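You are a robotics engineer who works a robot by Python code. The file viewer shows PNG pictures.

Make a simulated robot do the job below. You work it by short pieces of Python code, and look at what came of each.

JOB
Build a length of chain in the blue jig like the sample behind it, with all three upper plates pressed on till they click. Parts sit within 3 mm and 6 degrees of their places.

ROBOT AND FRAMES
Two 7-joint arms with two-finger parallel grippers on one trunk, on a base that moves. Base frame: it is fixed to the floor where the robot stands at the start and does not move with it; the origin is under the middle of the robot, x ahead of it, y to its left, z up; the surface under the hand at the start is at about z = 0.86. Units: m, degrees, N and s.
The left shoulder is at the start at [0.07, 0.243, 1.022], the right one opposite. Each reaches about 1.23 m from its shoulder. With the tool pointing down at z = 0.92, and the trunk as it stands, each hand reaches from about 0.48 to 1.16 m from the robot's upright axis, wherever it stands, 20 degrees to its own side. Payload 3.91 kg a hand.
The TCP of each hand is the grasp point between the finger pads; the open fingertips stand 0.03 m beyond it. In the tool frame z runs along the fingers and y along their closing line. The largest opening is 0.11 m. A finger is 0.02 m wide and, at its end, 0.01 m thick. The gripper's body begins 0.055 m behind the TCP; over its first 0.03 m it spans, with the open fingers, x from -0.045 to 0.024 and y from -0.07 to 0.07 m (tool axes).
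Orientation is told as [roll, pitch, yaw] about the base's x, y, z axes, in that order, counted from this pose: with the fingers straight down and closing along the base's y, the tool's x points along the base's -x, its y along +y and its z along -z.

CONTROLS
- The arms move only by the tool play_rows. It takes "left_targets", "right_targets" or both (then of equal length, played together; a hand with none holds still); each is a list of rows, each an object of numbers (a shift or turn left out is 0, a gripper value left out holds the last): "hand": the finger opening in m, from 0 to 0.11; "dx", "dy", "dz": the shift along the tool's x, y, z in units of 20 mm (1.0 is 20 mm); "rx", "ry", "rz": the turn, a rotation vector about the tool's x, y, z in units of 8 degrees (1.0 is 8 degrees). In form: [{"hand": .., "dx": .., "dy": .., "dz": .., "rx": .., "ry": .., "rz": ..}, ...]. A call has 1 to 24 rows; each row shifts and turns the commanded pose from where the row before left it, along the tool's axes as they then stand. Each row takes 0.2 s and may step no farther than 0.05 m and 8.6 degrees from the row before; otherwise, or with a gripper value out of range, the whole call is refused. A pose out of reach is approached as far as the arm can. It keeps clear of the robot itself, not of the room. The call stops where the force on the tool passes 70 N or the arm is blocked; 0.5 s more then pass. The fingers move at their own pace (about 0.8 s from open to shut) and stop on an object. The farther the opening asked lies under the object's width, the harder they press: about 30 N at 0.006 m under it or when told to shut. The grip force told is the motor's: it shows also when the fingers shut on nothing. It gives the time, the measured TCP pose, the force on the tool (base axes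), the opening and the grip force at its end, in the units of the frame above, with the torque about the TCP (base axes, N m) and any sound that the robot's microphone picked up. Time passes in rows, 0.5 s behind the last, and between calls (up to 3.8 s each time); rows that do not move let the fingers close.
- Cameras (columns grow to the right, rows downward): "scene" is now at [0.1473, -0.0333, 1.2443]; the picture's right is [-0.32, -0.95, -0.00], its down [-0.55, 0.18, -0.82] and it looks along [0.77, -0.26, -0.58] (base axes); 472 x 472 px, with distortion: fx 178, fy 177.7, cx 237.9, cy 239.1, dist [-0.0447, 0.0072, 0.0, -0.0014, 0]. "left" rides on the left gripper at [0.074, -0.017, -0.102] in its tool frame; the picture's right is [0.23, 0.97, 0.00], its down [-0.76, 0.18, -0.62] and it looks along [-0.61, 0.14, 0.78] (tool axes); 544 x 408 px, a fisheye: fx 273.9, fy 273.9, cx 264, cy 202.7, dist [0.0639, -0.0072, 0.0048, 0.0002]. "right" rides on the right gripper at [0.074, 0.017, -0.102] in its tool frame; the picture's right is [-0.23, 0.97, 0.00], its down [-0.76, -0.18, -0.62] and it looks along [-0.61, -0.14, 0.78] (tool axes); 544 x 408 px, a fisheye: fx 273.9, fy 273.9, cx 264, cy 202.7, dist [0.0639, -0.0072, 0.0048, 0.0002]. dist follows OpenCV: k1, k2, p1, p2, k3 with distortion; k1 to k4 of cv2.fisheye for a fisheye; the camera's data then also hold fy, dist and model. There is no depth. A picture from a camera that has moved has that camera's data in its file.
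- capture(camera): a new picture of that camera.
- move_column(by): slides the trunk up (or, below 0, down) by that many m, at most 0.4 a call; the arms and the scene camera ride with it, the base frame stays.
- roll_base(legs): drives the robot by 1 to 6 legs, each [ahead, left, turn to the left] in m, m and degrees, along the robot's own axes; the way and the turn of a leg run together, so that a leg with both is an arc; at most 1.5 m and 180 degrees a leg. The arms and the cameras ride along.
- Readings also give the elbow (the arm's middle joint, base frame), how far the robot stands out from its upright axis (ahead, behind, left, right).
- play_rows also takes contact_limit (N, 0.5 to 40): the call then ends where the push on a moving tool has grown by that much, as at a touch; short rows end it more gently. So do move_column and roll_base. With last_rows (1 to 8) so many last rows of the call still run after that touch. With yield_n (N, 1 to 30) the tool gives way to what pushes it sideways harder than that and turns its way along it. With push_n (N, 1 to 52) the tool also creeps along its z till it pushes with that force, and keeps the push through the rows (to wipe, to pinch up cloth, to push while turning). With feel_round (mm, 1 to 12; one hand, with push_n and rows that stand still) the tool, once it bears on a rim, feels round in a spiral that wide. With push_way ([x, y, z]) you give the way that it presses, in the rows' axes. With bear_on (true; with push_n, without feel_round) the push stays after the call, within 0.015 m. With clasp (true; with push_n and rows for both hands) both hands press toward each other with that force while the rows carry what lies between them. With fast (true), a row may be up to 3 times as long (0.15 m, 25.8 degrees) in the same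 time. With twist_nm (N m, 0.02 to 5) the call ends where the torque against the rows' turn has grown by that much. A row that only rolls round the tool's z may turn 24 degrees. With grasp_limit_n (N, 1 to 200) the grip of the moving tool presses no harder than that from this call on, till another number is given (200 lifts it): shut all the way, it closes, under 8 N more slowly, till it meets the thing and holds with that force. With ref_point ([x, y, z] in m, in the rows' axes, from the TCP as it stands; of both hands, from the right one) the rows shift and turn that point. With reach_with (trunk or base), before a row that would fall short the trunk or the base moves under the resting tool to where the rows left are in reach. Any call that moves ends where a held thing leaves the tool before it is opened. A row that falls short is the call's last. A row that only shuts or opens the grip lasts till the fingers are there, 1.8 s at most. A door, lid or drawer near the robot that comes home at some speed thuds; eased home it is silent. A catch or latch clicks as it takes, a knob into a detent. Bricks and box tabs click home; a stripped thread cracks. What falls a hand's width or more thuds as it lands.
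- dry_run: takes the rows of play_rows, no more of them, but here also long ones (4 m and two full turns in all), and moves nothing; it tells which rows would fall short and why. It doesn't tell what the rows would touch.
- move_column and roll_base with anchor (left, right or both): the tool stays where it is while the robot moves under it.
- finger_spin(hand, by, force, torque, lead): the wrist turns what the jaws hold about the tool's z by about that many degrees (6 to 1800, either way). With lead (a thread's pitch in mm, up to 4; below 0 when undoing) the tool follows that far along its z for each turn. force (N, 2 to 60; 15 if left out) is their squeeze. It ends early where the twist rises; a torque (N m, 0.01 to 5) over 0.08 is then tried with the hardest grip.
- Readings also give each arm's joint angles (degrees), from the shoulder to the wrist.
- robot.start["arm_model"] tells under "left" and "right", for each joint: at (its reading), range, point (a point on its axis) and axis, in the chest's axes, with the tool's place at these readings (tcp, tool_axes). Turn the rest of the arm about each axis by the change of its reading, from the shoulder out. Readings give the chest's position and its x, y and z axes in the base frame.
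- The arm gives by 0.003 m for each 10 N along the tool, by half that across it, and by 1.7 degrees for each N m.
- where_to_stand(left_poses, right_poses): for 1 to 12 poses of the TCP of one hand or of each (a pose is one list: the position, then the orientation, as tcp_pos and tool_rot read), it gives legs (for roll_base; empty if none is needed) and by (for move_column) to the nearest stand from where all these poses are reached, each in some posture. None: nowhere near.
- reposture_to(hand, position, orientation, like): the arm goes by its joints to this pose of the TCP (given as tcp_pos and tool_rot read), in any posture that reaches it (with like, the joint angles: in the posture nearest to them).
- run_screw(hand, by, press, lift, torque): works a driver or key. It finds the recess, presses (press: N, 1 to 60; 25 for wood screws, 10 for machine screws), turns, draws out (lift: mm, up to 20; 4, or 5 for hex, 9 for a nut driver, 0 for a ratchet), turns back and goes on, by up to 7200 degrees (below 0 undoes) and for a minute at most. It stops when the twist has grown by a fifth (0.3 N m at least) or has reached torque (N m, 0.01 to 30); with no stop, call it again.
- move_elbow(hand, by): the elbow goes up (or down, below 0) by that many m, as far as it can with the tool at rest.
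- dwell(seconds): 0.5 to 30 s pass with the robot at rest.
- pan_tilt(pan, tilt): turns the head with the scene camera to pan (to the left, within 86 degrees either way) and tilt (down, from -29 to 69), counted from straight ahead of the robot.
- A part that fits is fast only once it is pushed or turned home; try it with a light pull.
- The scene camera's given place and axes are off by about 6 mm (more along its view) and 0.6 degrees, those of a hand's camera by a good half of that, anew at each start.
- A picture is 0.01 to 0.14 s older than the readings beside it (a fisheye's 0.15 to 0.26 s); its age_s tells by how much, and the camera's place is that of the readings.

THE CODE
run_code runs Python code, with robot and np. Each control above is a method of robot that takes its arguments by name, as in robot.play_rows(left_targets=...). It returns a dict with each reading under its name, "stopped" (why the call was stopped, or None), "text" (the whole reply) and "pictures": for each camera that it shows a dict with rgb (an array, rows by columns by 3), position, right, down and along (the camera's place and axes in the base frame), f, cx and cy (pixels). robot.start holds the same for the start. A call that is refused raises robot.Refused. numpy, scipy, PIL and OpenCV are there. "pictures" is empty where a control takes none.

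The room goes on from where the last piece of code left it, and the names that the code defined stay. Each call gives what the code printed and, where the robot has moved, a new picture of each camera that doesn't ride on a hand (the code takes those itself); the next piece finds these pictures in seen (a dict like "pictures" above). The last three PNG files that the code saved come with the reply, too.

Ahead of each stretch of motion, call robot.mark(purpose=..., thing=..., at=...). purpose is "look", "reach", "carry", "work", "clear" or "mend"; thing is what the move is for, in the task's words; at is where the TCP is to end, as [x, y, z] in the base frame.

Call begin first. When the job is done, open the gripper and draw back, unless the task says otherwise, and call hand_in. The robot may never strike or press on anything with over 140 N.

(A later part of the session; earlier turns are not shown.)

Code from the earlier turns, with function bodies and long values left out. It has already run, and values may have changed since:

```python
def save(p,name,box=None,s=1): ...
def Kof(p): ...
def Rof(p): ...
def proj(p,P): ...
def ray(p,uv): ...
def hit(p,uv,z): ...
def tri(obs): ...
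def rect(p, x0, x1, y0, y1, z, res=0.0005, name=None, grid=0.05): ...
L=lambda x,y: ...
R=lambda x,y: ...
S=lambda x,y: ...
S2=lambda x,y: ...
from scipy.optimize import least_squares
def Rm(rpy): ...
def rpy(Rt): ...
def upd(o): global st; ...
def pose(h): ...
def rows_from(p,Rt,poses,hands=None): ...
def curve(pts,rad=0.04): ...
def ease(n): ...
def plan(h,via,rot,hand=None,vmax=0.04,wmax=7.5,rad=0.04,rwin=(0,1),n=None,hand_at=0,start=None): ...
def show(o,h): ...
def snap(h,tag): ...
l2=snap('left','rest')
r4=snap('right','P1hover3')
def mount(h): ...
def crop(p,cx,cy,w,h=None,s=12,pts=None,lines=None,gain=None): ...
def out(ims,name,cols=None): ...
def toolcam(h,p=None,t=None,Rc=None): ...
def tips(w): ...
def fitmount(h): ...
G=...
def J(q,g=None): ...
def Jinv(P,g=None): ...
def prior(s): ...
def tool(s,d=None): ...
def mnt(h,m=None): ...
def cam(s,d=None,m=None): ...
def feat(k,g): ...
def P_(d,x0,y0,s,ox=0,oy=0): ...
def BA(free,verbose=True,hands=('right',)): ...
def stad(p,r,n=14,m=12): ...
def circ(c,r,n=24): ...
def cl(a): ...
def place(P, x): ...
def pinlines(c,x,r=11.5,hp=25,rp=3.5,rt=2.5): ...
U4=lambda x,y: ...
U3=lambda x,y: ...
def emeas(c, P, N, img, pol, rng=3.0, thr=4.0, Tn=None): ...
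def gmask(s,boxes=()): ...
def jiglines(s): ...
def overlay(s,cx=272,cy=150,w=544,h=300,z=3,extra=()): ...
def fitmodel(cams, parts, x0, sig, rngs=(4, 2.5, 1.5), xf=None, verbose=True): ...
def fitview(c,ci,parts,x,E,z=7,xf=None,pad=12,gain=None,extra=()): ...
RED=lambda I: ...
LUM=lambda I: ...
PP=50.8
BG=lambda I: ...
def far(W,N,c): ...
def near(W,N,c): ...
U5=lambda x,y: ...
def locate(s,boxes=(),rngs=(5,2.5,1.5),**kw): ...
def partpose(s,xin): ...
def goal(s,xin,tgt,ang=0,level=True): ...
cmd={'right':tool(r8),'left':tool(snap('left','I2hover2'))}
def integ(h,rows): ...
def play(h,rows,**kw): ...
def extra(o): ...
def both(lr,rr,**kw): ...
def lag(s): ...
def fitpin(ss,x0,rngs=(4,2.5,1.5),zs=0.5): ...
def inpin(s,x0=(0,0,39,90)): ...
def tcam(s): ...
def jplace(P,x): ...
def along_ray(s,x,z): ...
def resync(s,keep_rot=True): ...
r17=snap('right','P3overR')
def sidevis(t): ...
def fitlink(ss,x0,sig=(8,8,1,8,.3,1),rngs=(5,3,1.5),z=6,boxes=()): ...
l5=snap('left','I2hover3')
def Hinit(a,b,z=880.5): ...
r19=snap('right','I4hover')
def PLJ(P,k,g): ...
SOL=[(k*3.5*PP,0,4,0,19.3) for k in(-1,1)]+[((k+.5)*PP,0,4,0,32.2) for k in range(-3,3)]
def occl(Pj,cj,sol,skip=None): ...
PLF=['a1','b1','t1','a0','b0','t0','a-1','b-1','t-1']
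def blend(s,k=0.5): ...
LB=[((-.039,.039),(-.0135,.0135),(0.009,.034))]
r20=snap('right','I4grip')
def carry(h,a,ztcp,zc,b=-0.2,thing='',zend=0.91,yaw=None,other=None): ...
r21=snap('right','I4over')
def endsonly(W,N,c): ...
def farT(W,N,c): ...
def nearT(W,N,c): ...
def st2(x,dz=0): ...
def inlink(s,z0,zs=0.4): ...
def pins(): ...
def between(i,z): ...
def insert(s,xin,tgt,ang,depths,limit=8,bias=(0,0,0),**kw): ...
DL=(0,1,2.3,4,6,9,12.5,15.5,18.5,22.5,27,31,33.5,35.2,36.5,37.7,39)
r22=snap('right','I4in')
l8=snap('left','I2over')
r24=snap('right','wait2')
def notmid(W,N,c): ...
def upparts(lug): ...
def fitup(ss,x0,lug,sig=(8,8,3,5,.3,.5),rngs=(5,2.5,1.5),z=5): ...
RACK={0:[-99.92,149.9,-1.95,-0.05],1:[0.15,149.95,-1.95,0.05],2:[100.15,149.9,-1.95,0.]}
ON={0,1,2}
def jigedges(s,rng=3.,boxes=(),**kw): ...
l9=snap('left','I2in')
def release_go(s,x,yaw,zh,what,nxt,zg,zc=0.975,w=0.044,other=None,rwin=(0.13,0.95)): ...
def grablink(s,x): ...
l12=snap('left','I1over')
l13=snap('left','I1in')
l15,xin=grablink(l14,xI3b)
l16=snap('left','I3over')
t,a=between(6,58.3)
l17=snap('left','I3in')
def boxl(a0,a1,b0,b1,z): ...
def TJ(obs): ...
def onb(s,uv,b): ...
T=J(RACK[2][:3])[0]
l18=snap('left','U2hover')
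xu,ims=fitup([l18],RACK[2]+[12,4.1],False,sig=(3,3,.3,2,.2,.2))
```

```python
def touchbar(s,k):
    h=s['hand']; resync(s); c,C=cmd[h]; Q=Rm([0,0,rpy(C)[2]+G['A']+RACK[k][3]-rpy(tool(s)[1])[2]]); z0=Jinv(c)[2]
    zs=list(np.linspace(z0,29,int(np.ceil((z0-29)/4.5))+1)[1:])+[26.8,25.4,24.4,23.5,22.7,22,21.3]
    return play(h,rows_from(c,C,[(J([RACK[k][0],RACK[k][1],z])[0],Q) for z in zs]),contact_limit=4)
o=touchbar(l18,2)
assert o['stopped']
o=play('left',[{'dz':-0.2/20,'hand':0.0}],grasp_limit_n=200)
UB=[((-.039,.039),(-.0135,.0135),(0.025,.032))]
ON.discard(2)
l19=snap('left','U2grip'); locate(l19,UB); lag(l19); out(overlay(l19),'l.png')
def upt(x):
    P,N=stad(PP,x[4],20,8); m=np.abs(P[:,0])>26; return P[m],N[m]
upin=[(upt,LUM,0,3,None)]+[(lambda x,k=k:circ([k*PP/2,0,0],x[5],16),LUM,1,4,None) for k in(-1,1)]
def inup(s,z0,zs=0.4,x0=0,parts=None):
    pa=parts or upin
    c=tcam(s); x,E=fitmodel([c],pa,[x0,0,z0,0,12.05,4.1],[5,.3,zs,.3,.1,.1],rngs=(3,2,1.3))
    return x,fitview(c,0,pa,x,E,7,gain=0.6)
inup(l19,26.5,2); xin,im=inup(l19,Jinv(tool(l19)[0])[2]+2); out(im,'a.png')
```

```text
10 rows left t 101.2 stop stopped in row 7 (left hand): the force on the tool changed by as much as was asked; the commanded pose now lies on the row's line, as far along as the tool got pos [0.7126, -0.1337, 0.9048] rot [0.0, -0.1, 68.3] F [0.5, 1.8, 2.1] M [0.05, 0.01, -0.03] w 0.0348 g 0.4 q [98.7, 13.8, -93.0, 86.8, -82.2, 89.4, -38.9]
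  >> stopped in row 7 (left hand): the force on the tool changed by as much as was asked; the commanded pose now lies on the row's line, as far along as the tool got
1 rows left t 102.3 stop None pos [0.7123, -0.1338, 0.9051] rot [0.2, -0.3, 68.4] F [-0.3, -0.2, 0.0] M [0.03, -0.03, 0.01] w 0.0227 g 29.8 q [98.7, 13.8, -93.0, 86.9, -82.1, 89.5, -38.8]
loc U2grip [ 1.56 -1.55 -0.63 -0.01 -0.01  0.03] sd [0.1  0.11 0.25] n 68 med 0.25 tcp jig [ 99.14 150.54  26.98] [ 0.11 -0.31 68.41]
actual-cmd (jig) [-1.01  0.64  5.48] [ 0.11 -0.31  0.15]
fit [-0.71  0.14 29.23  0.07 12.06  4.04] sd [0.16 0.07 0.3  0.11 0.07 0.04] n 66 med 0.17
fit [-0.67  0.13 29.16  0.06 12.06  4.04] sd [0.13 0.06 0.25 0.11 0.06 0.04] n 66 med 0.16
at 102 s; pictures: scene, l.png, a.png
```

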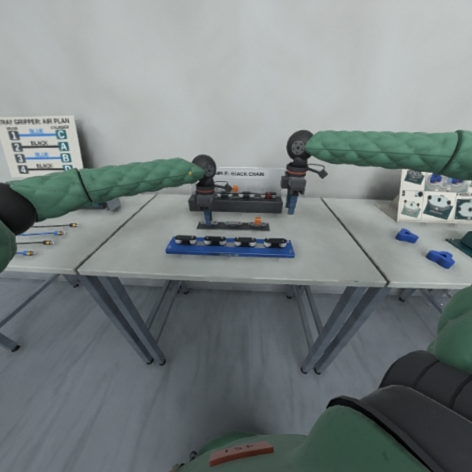

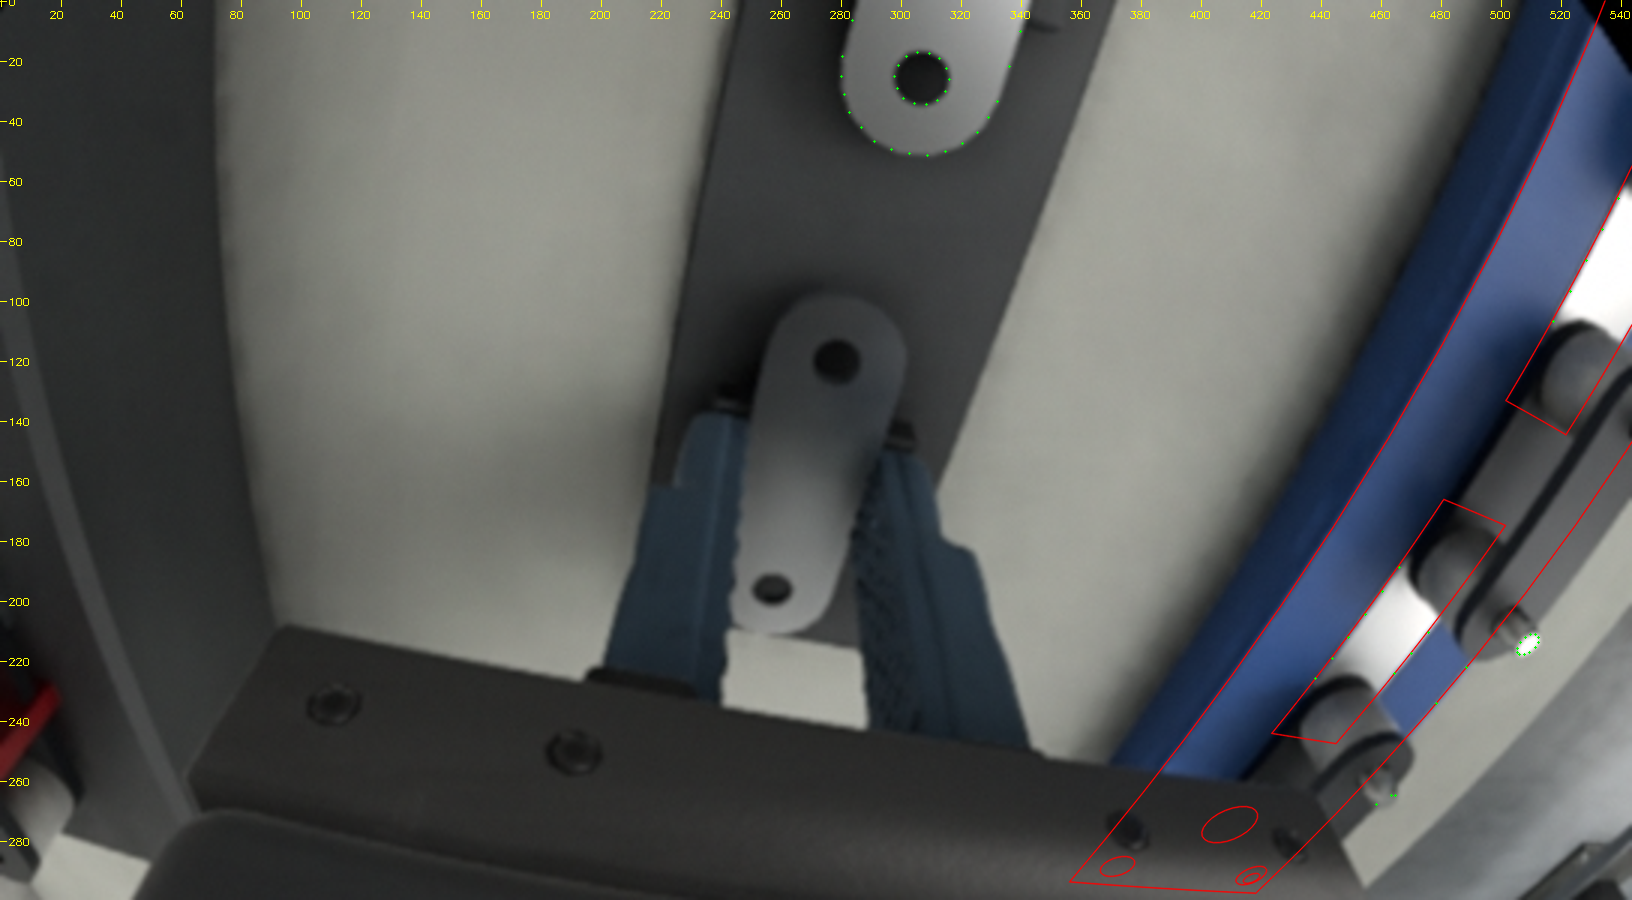

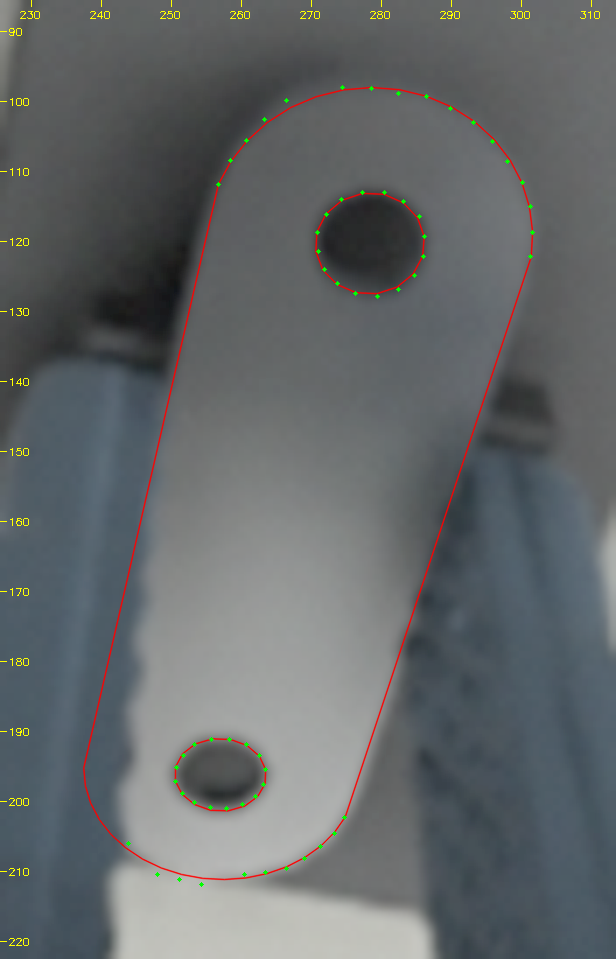

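```python
ims=[]
for s in (l2,l5,l18,l19):
    uv=proj(tcam(s),tips(s['w'])*[0.965,1,1]); print(s['w'],uv.round(1).tolist())
    for k in(0,2): ims.append(crop(s,*uv[k:k+2].mean(0),44,50,s=10,pts=uv,gain=0.6))
out(ims,'a.png',4)
out(crop(l19,268,160,90,70,s=14,gain=0.5),'l.png')
```

```text
0.1099 [[171.8, 125.6], [170.1, 156.1], [360.9, 166.0], [348.3, 191.4]]
0.0499 [[225.9, 135.5], [220.7, 165.4], [314.0, 154.4], [303.4, 181.9]]
0.0347 [[239.7, 138.3], [233.6, 167.9], [301.2, 151.5], [291.3, 179.4]]
0.0227 [[250.6, 140.5], [243.8, 169.9], [290.9, 149.1], [281.6, 177.4]]
at 102 s; pictures: a.png, l.png
```

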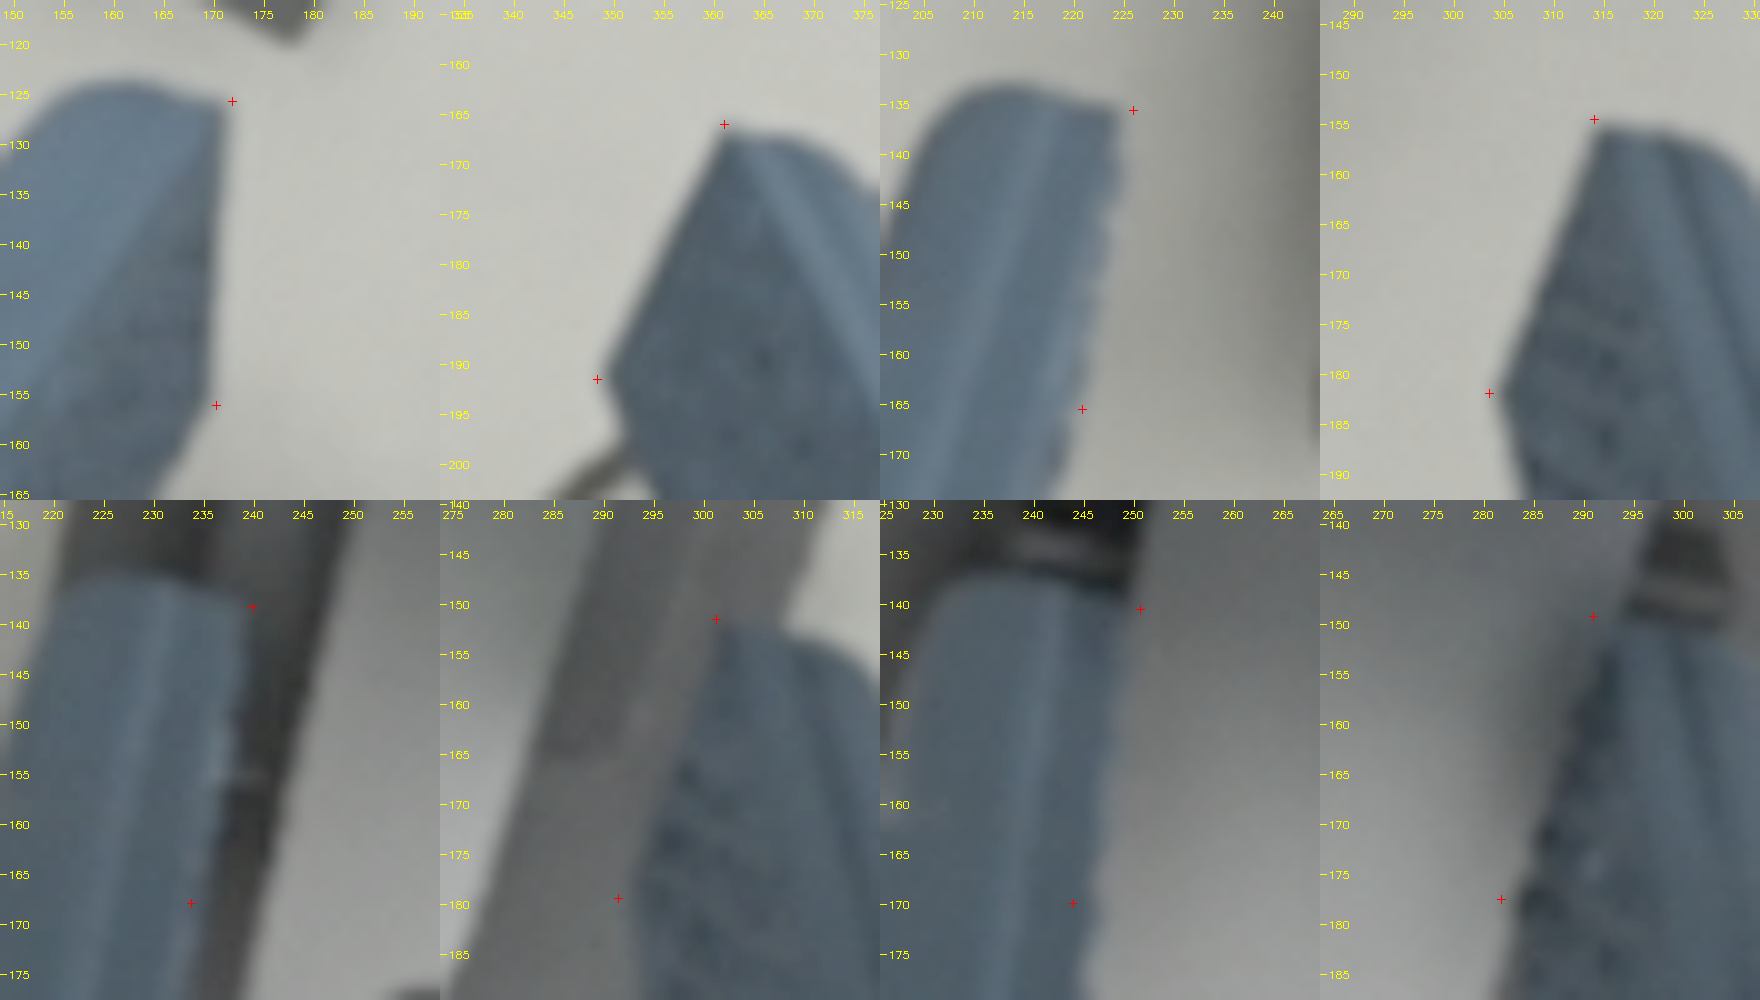

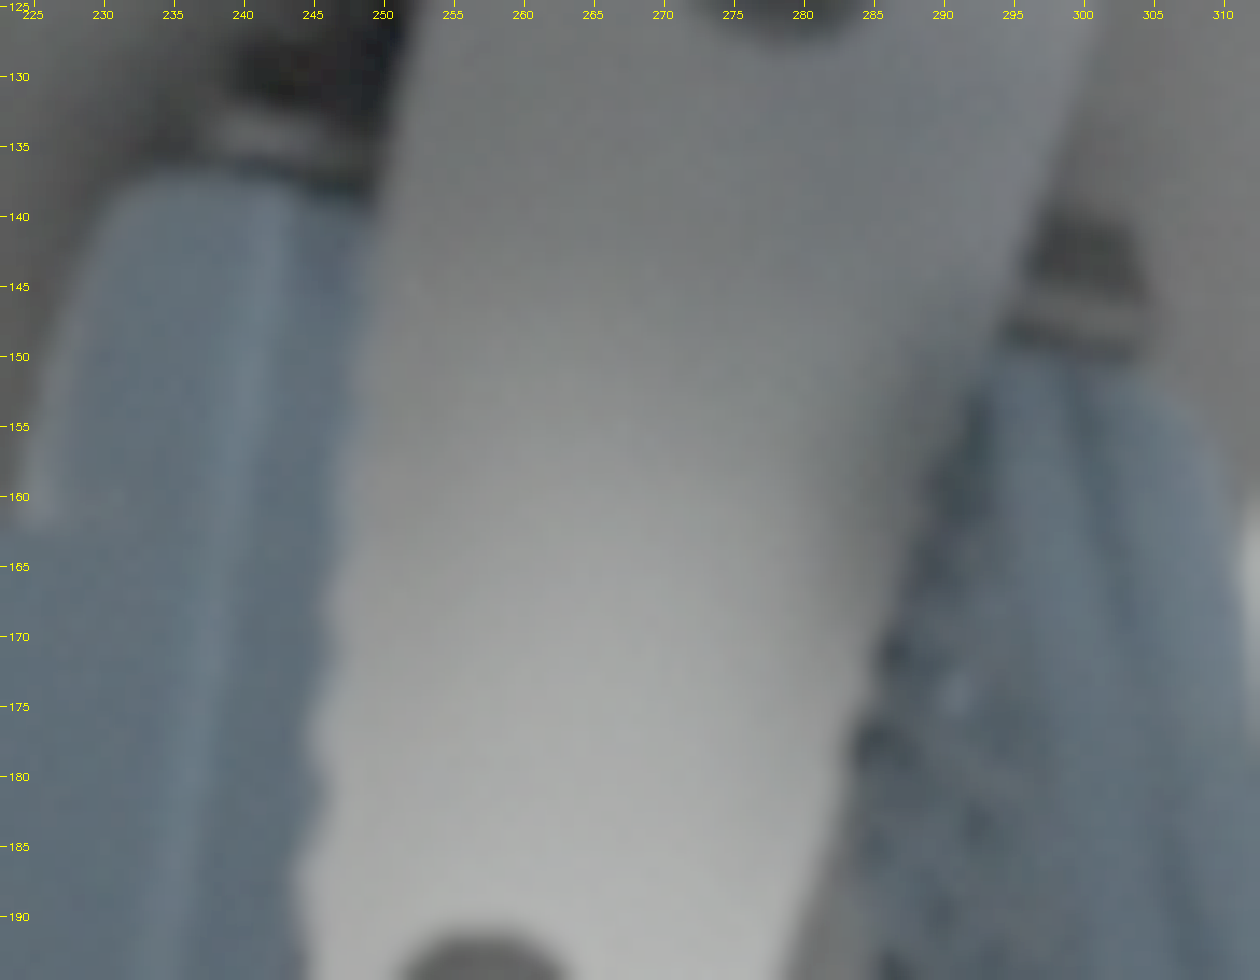

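View /workdir/runs/start0/a.png

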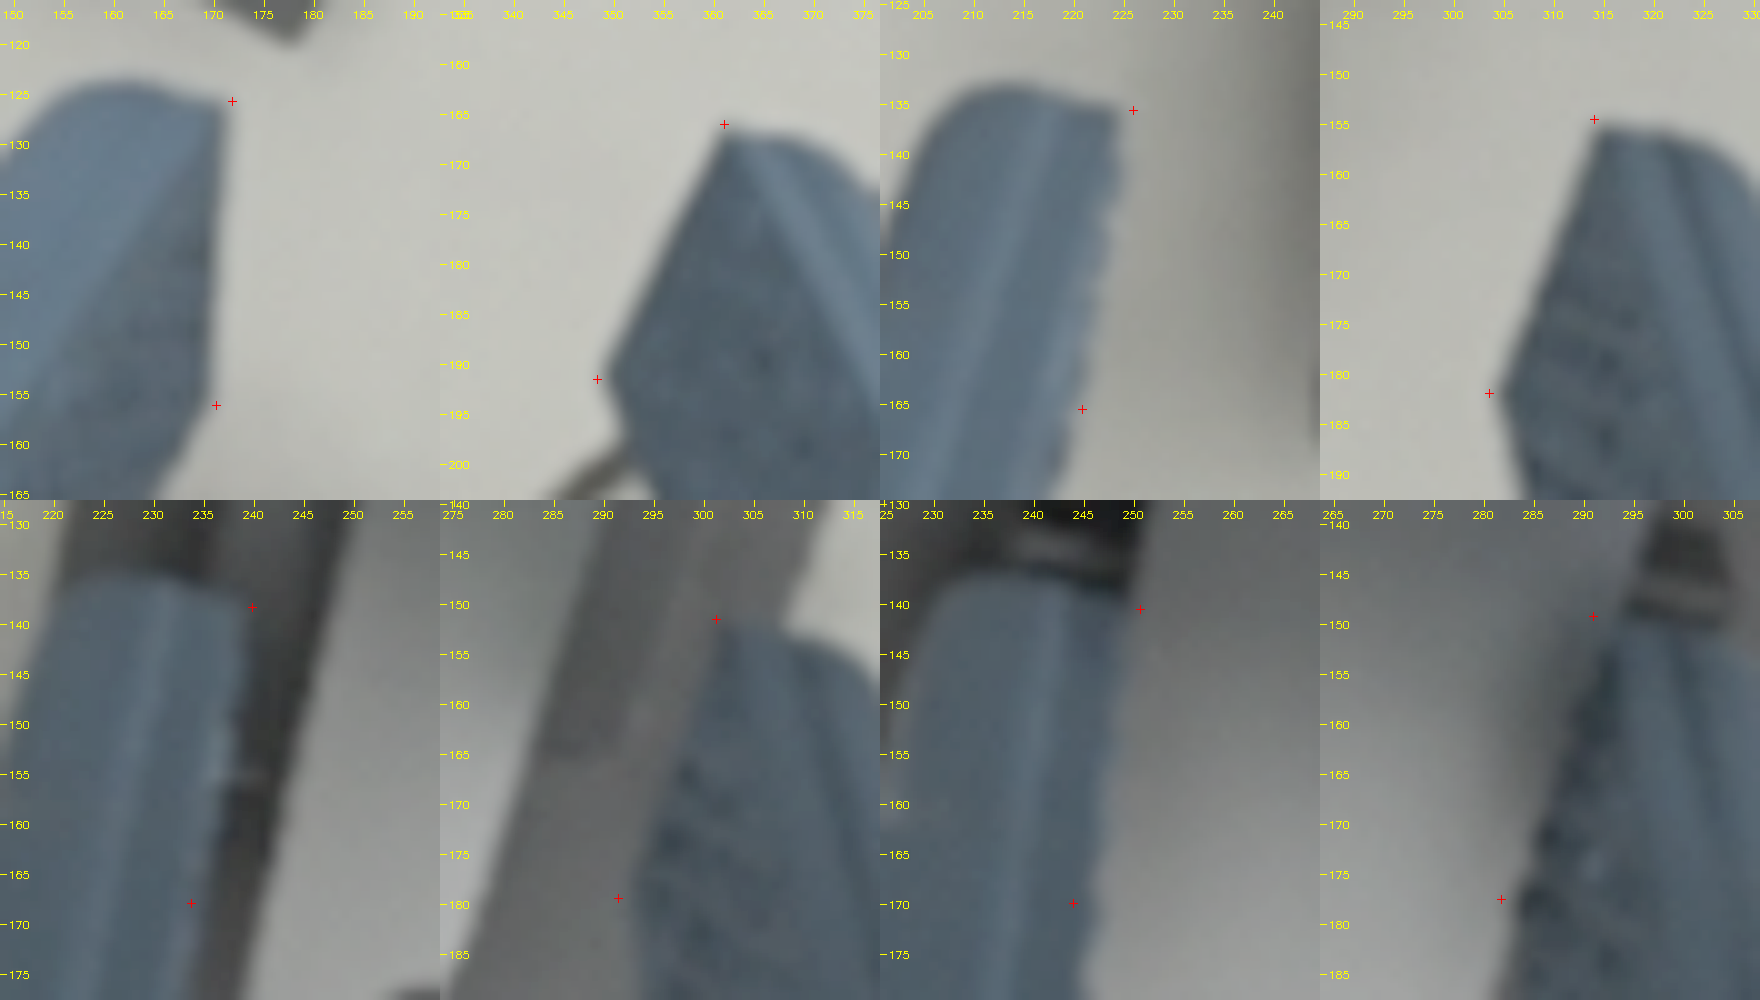

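```python
resync(l19)
t,a=between(5,39.5)
o=carry('left',t[0]+xin[0]+0.5,41.5+xin[2],0.975,b=t[1],thing='left upper plate onto its two pins',zend=0.933)
UB=[((-.039,.039),(-.0135,.0135),(0.028,.034))]
l20=snap('left','U2over'); locate(l20,UB); lag(l20); x2_,im=inup(l20,xin[2],.3); goal(l20,xin,t,a)
out(overlay(l20),'l.png'); out(im,'a.png')
```

```text
every row is in reach
12 rows left t 104.9 stop None pos [0.5733, -0.0758, 0.9478] rot [0.2, -0.3, 68.4] F [0.3, 0.6, -0.7] M [-0.04, 0.01, 0.0] w 0.0227 g 30.5 q [102.3, 23.2, -90.2, 109.1, -78.4, 90.8, -25.7]
loc U2over [ 0.89 -0.35  0.69 -0.03 -0.02 -0.08] sd [0.26 0.16 0.7 ] n 24 med 0.66 tcp jig [101.76  -0.99  71.72] [ 0.08 -0.27 68.32]
actual-cmd (jig) [ 0.73 -0.59  1.06] [ 0.08 -0.27 -0.04]
fit [-0.55  0.12 29.11  0.   12.1   4.02] sd [0.13 0.06 0.22 0.12 0.07 0.05] n 57 med 0.15
part in jig [102.57  -1.16  42.56] ang -0.1 err [ 1.37 -0.76  3.06] -0.2
at 105 s; pictures: scene, l.png, a.png
```

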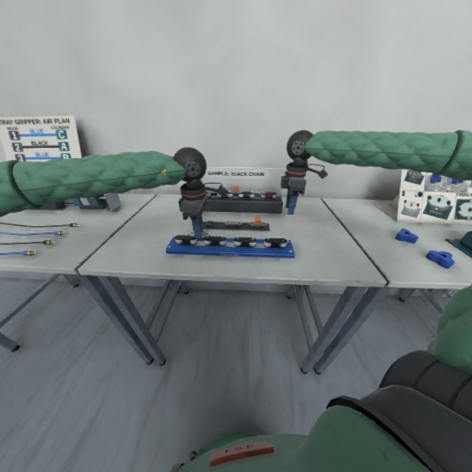

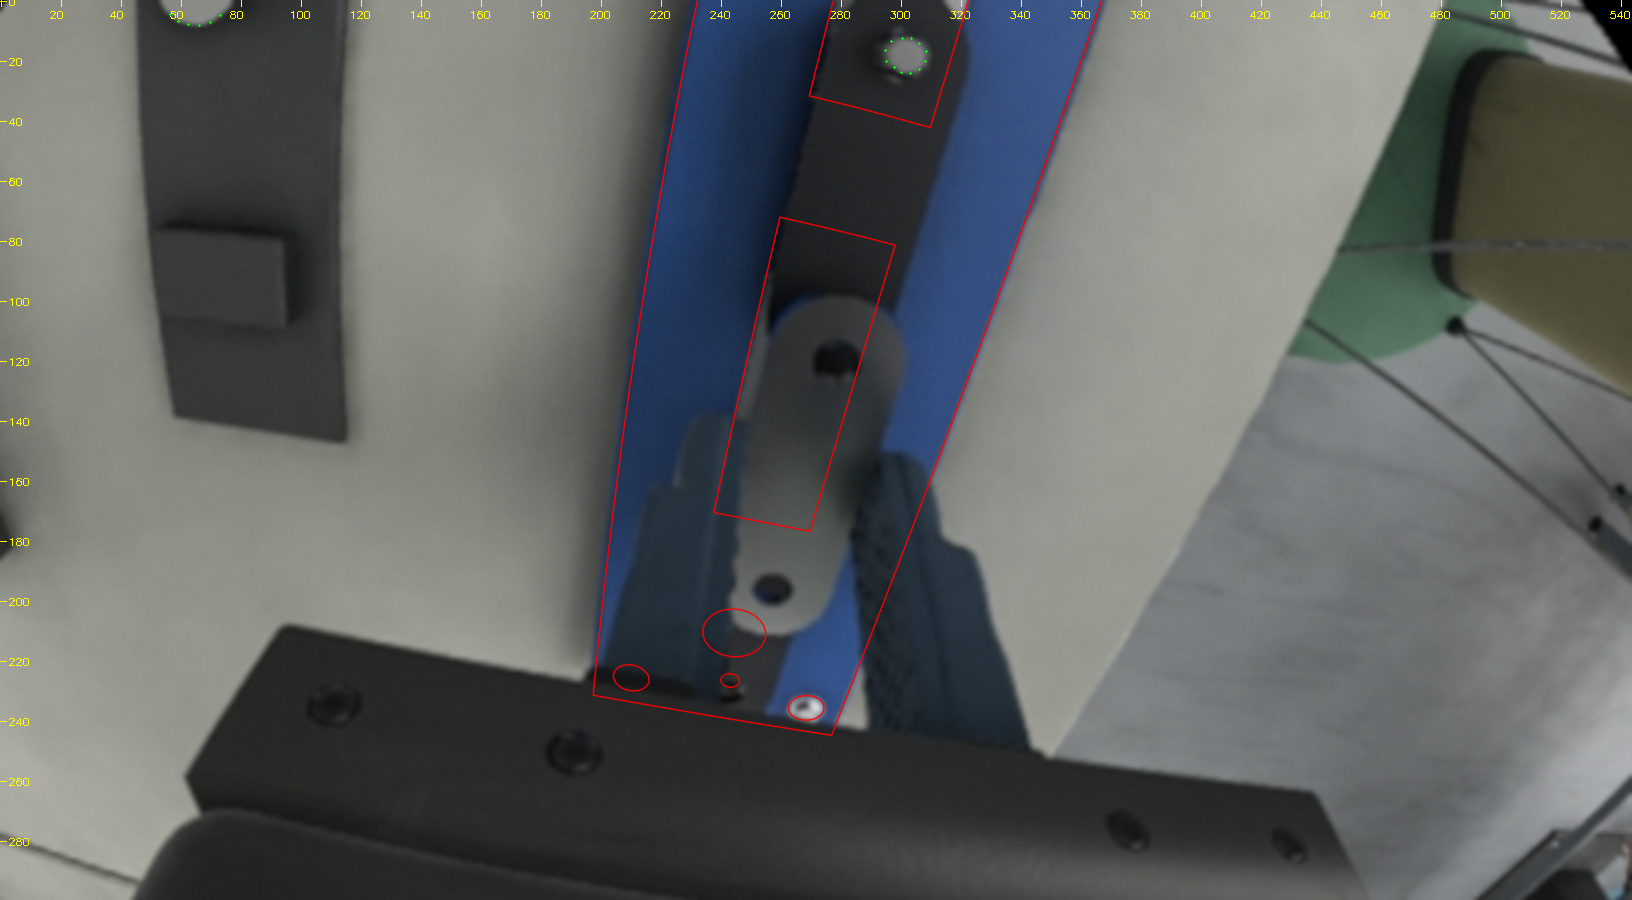

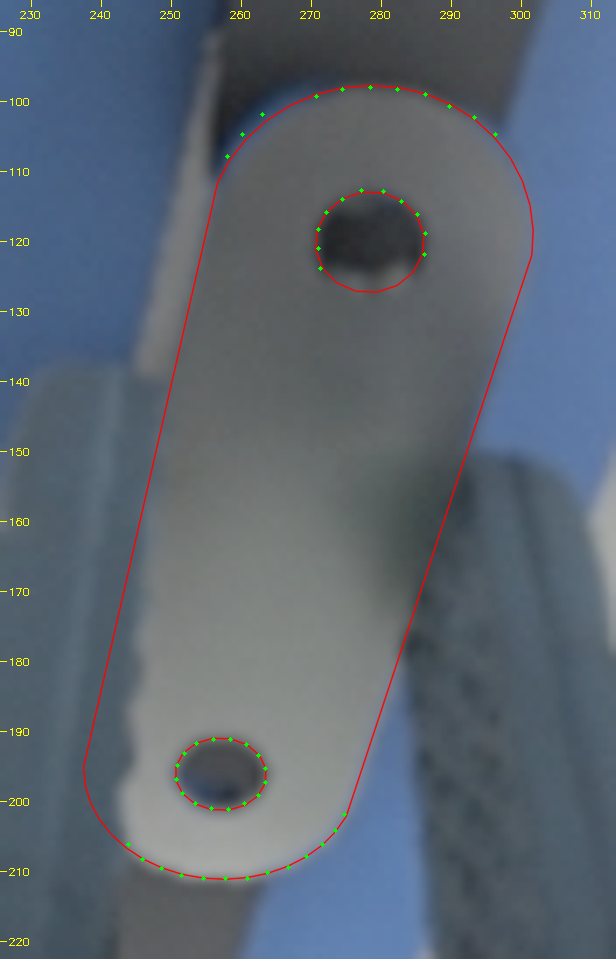

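```python
def miniBA(SS,free,sig):
    x0=np.r_[[G[k] for k in free],np.concatenate([s['d'] for s in SS])]; nf=len(free)
    nom={'a1':2*PP,'a0':0,'a-1':-2*PP}
    pri=np.array([nom.get(k,0 if k in PLF else G[k]) for k in free])
    def res(x):
        g=dict(G); g.update(zip(free,x[:nf])); r=[(x[:nf]-pri)/sig]
        for s,d in zip(SS,x[nf:].reshape(-1,6)):
            c=cam(s,d); r+=[np.sum((proj(c,J(fn(g),g))-uv)*nn,1)/sg for fn,uv,nn,sg in s['edges']]+[d[:3]/1.,d[3:]/0.08]
        return np.concatenate(r)
    so=least_squares(res,x0,loss='soft_l1',f_scale=1.); sd=np.sqrt(np.diag(np.linalg.pinv(so.jac.T@so.jac)))
    G.update(zip(free,so.x[:nf])); print({k:(round(float(G[k]),2),round(float(e),2)) for k,e in zip(free,sd)})
    for s,d in zip(SS,so.x[nf:].reshape(-1,6)): s['d']=d.copy(); print(s['tag'],d.round(2),Jinv(tool(s)[0]).round(2))
G['BW']=40.;G['BZ']=-6.
for it in(3,1.5):
    for s in(l8,l9,l12,l13,l16,l17,r21,r22): jigedges(s,it,s['boxes'])
    miniBA([l8,l9,l12,l13,l16,l17,r21,r22],['BW','BZ'],np.array([2,3.]))
for s in(l13,l17,l18,l19,l20): jigedges(s,2,s['boxes'])
miniBA([l13,l17,l18,l19,l20],PLF[:6],0.4)
goal(l20,xin,*between(5,39.5)); out(overlay(l20),'l.png'); print(pins())
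```

```text
{'BW': (40.03, 0.16), 'BZ': (-5.94, 0.66)}
I2over [ 0.93 -0.51  0.41 -0.01 -0.01 -0.1 ] [-51.84   0.07  69.98]
I2in [ 1.29 -0.66 -0.13  0.01 -0.02  0.11] [-50.8   -0.34  33.15]
I1over [ 0.58 -1.64  0.26 -0.    0.    0.04] [49.47  0.77 72.51]
I1in [ 1.58 -1.04 -0.24 -0.05  0.08 -0.04] [51.24  0.79 34.78]
I3over [-0.07 -0.54  0.8   0.   -0.01  0.04] [152.34  -0.83  70.51]
I3in [ 1.38 -1.37  0.52  0.01  0.03  0.  ] [153.45   0.6   34.28]
I4over [ 0.39 -1.31 -0.05 -0.    0.01  0.03] [-155.57    0.08   69.05]
I4in [ 0.37 -0.97 -0.39 -0.    0.03  0.09] [-153.75   -0.26   32.67]
{'BW': (40.03, 0.16), 'BZ': (-5.97, 0.66)}
I2over [ 0.95 -0.53  0.41 -0.01 -0.   -0.09] [-51.85   0.1   69.98]
I2in [ 1.29 -0.65 -0.13  0.01 -0.02  0.11] [-50.79  -0.34  33.15]
I1over [ 0.62 -1.59  0.23 -0.01 -0.    0.03] [49.53  0.79 72.48]
I1in [ 1.59 -1.04 -0.24 -0.04  0.08 -0.04] [51.24  0.79 34.78]
I3over [-0.05 -0.54  0.79  0.   -0.01  0.04] [152.35  -0.81  70.5 ]
I3in [ 1.38 -1.36  0.51  0.01  0.03 -0.  ] [153.46   0.59  34.28]
I4over [ 0.39 -1.32 -0.06 -0.    0.    0.03] [-155.58    0.08   69.05]
I4in [ 0.37 -0.97 -0.4  -0.    0.03  0.09] [-153.74   -0.26   32.66]
{'a1': (101.28, 0.16), 'b1': (0.13, 0.17), 't1': (-0.32, 0.22), 'a0': (-0.37, 0.18), 'b0': (0.14, 0.15), 't0': (-0.72, 0.27)}
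I1in [ 1.39 -1.37 -0.28 -0.01  0.02  0.05] [50.87  0.73 34.74]
I3in [ 1.71 -1.4   0.08  0.    0.    0.01] [153.55   0.91  33.85]
U2hover [ 0.89 -0.84  0.31  0.02 -0.03  0.07] [101.13 149.5   40.6 ]
U2grip [ 1.6  -1.52 -0.87 -0.02 -0.01 -0.02] [ 99.18 150.57  26.73]
U2over [ 0.95 -0.81  0.4  -0.01 -0.03  0.01] [101.34  -0.76  71.44]
part in jig [102.17  -0.94  42.28] ang -0.0 err [ 0.89 -1.07  2.78] 0.31
[array([-177.8,    0. ,    0. ]), array([-127.2029,   -0.7093,    0.    ]), array([-76.4036,  -0.447 ,   0.    ]), array([-25.7671,  -0.181 ,   0.    ]), array([25.0289,  0.4551,  0.    ]), array([75.8764, -0.0084,  0.    ]), array([126.6757,   0.271 ,   0.    ]), array([177.8,   0. ,   0. ])]
at 105 s; pictures: l.png
```

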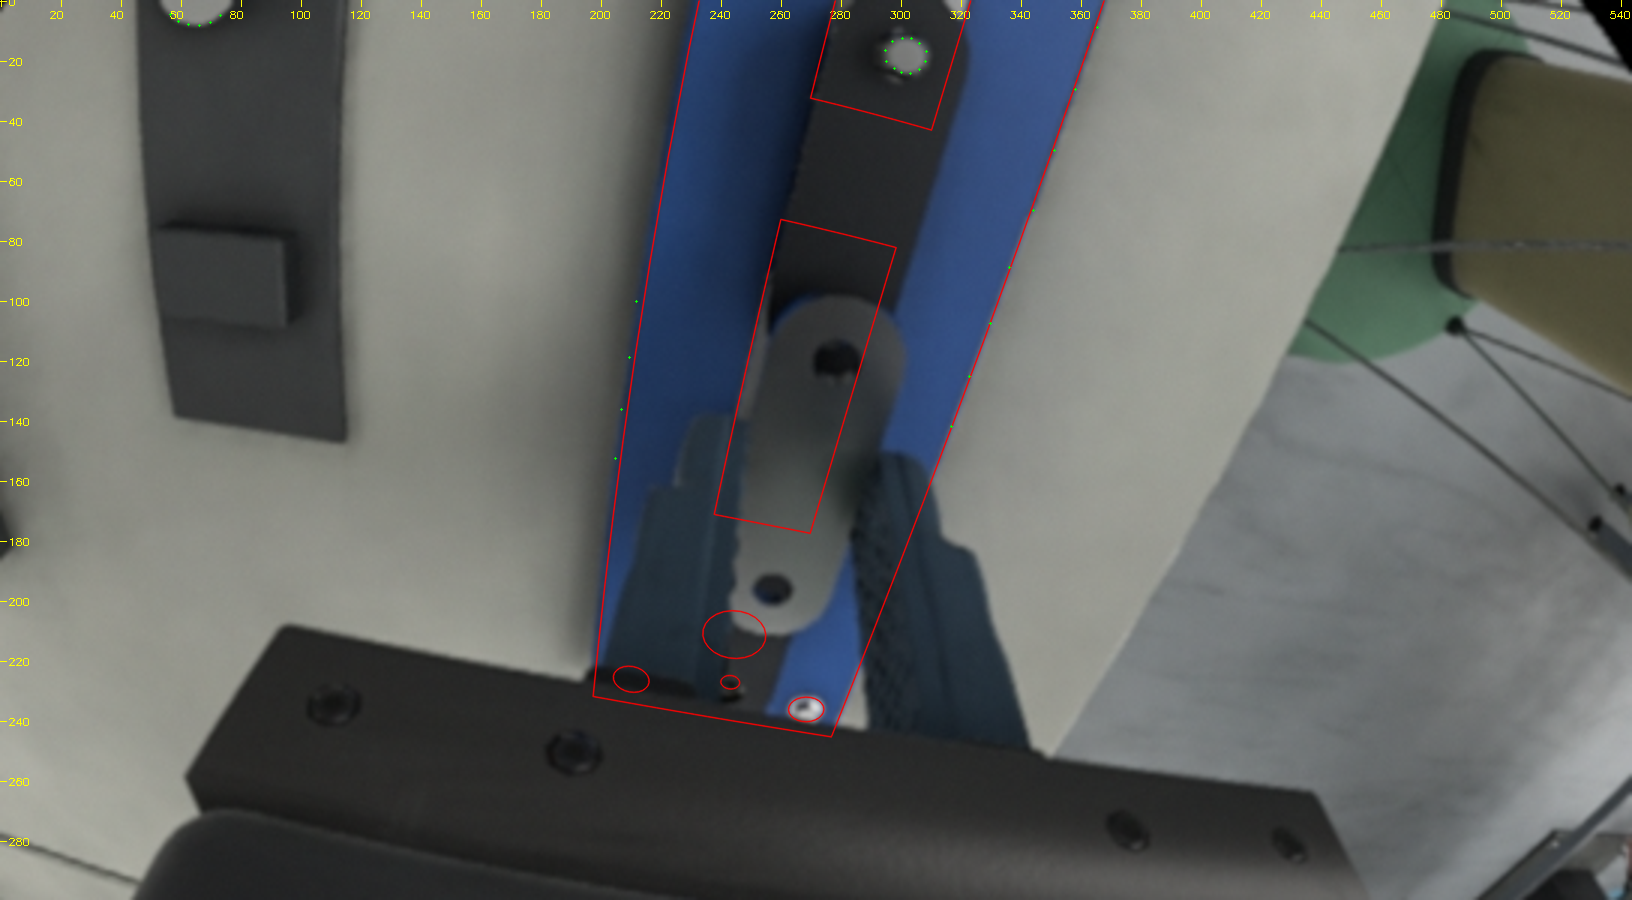

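```python
t,a=between(5,39.8)
DU=(0,1.2,2.5,3.8,5.2,6.6,8,9.4,10.8,12,13.2,14.4,15.6)
o=insert(l20,xin,t,a*0.7,DU,limit=7,bias=(-0.15,-0.15,0))
l21=snap('left','U2on'); locate(l21,UB); lag(l21); x2_,im=inup(l21,xin[2],.6); goal(l21,xin,*between(5,27))
out(overlay(l21),'l.png'); out([im,crop(l21,268,155,90,138,s=7,gain=0.6)],'a.png')
```

```text
part in jig [102.17  -0.94  42.28] ang -0.0 err [ 1.04 -0.92  2.48] 0.22
13 rows left t 108.1 stop stopped in row 13 (left hand): the force on the tool changed by as much as was asked; the commanded pose now lies on the row's line, as far along as the tool got pos [0.5731, -0.077, 0.9349] rot [0.1, -0.4, 68.5] F [1.5, -0.1, -1.5] M [0.02, 0.03, 0.0] w 0.0227 g 29.9 q [101.4, 23.2, -90.7, 109.3, -79.4, 90.2, -25.5]
heard snap
  >> heard: snap
  >> stopped in row 13 (left hand): the force on the tool changed by as much as was asked; the commanded pose now lies on the row's line, as far along as the tool got
loc U2on [ 1.6  -1.61 -0.99  0.    0.01 -0.01] sd [0.14 0.12 0.34] n 38 med 0.4 tcp jig [100.51   0.41  57.18] [ 0.08 -0.35 68.42]
actual-cmd (jig) [ 0.53 -0.11  4.6 ] [ 0.08 -0.35  0.29]
fit [-1.3  -0.21 29.95  0.29 12.33  3.86] sd [0.32 0.1  0.54 0.16 0.15 0.09] n 50 med 0.36
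part in jig [101.37   0.23  28.02] ang 0.01 err [0.09 0.1  1.02] 0.32
at 108 s; pictures: scene, l.png, a.png
```

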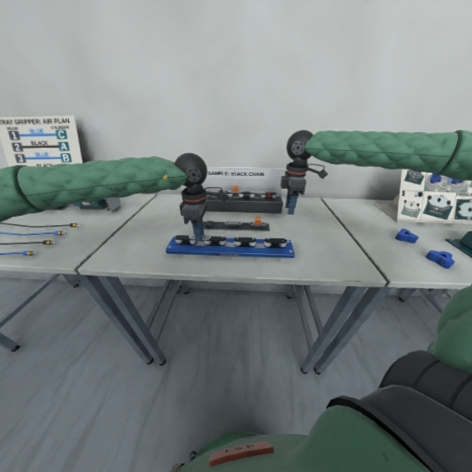

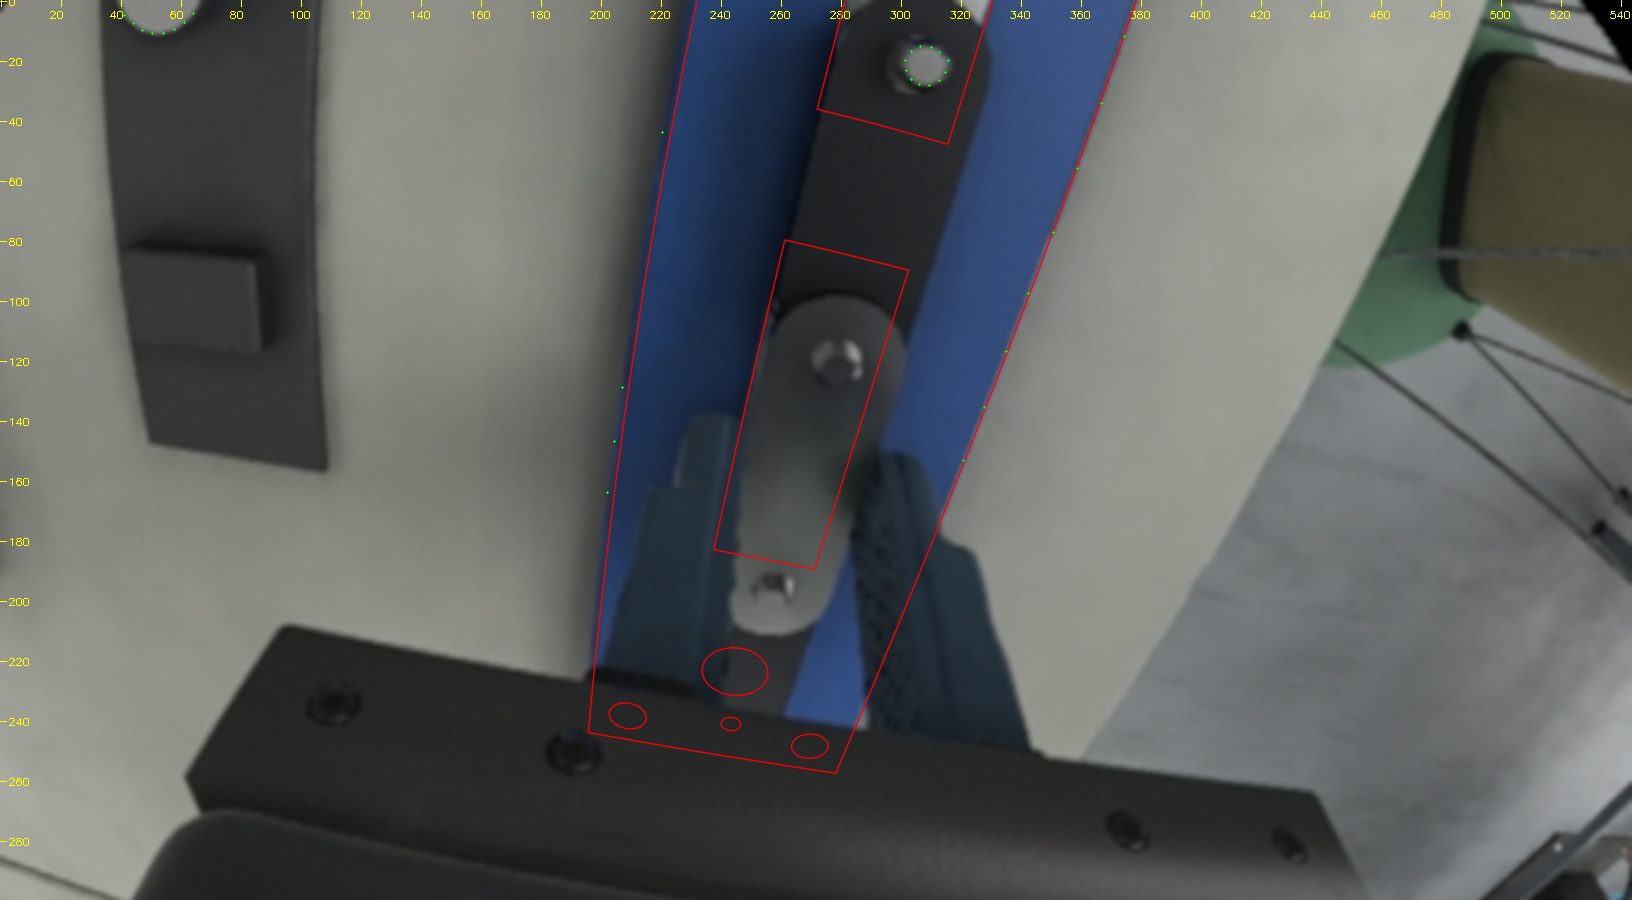

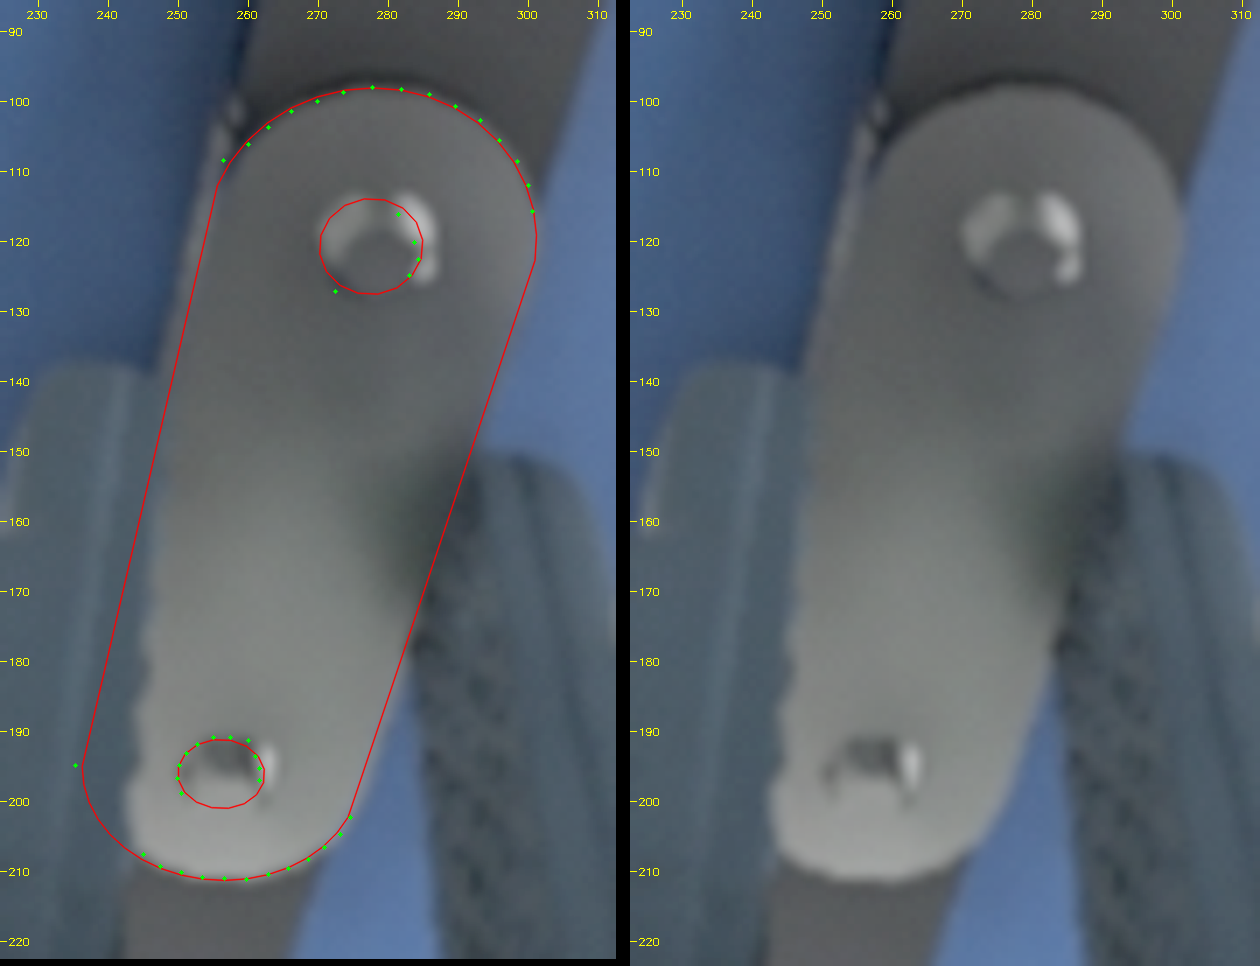

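```python
resync(l21); p=cmd['left'][0]
robot.mark(purpose='work',thing='left upper plate: press home and check with a light pull',at=list(map(float,p)))
o=play('left',[{'dz':1.2/20}]*8,contact_limit=20)
l22=snap('left','U2press'); locate(l22,UB); goal(l22,xin,*between(5,27)); resync(l22)
o=play('left',[{'dz':-1/20}]*2+[{'dx':0.}]*3,contact_limit=6)
l23=snap('left','U2pull'); locate(l23,UB); goal(l23,xin,*between(5,27))
out([crop(s,278,115,100,220,s=5,gain=0.6) for s in(l21,l22,l23)],'a.png')
```

```text
8 rows left t 110.3 stop stopped in row 8 (left hand): the force on the tool changed by as much as was asked; the commanded pose now lies on the row's line, as far along as the tool got pos [0.5735, -0.0774, 0.9348] rot [0.0, -0.4, 68.5] F [1.3, 0.8, 1.9] M [0.0, -0.09, 0.0] w 0.0227 g 30.2 q [101.3, 23.1, -90.6, 109.3, -79.5, 90.3, -25.5]
  >> stopped in row 8 (left hand): the force on the tool changed by as much as was asked; the commanded pose now lies on the row's line, as far along as the tool got
loc U2press [ 1.19 -1.68 -1.02  0.01  0.04 -0.02] sd [0.15 0.11 0.34] n 38 med 0.36 tcp jig [100.11   0.6   57.1 ] [ 0.02 -0.37 68.42]
part in jig [100.97   0.45  27.94] ang 0.0 err [-0.3   0.32  0.94] 0.32
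5 rows left t 111.4 stop None pos [0.5727, -0.0772, 0.9352] rot [0.0, -0.5, 68.4] F [0.8, 1.7, -3.4] M [0.09, -0.03, -0.01] w 0.0227 g 29.7 q [101.4, 23.1, -90.6, 109.4, -79.5, 90.4, -25.4]
loc U2pull [ 1.14 -1.33 -0.75  0.01 -0.    0.03] sd [0.15 0.12 0.33] n 37 med 0.34 tcp jig [99.9  -0.32 57.58] [ 0.01 -0.47 68.43]
part in jig [100.81  -0.46  28.43] ang 0.01 err [-0.46 -0.6   1.43] 0.33
at 111 s; pictures: scene, a.png
```

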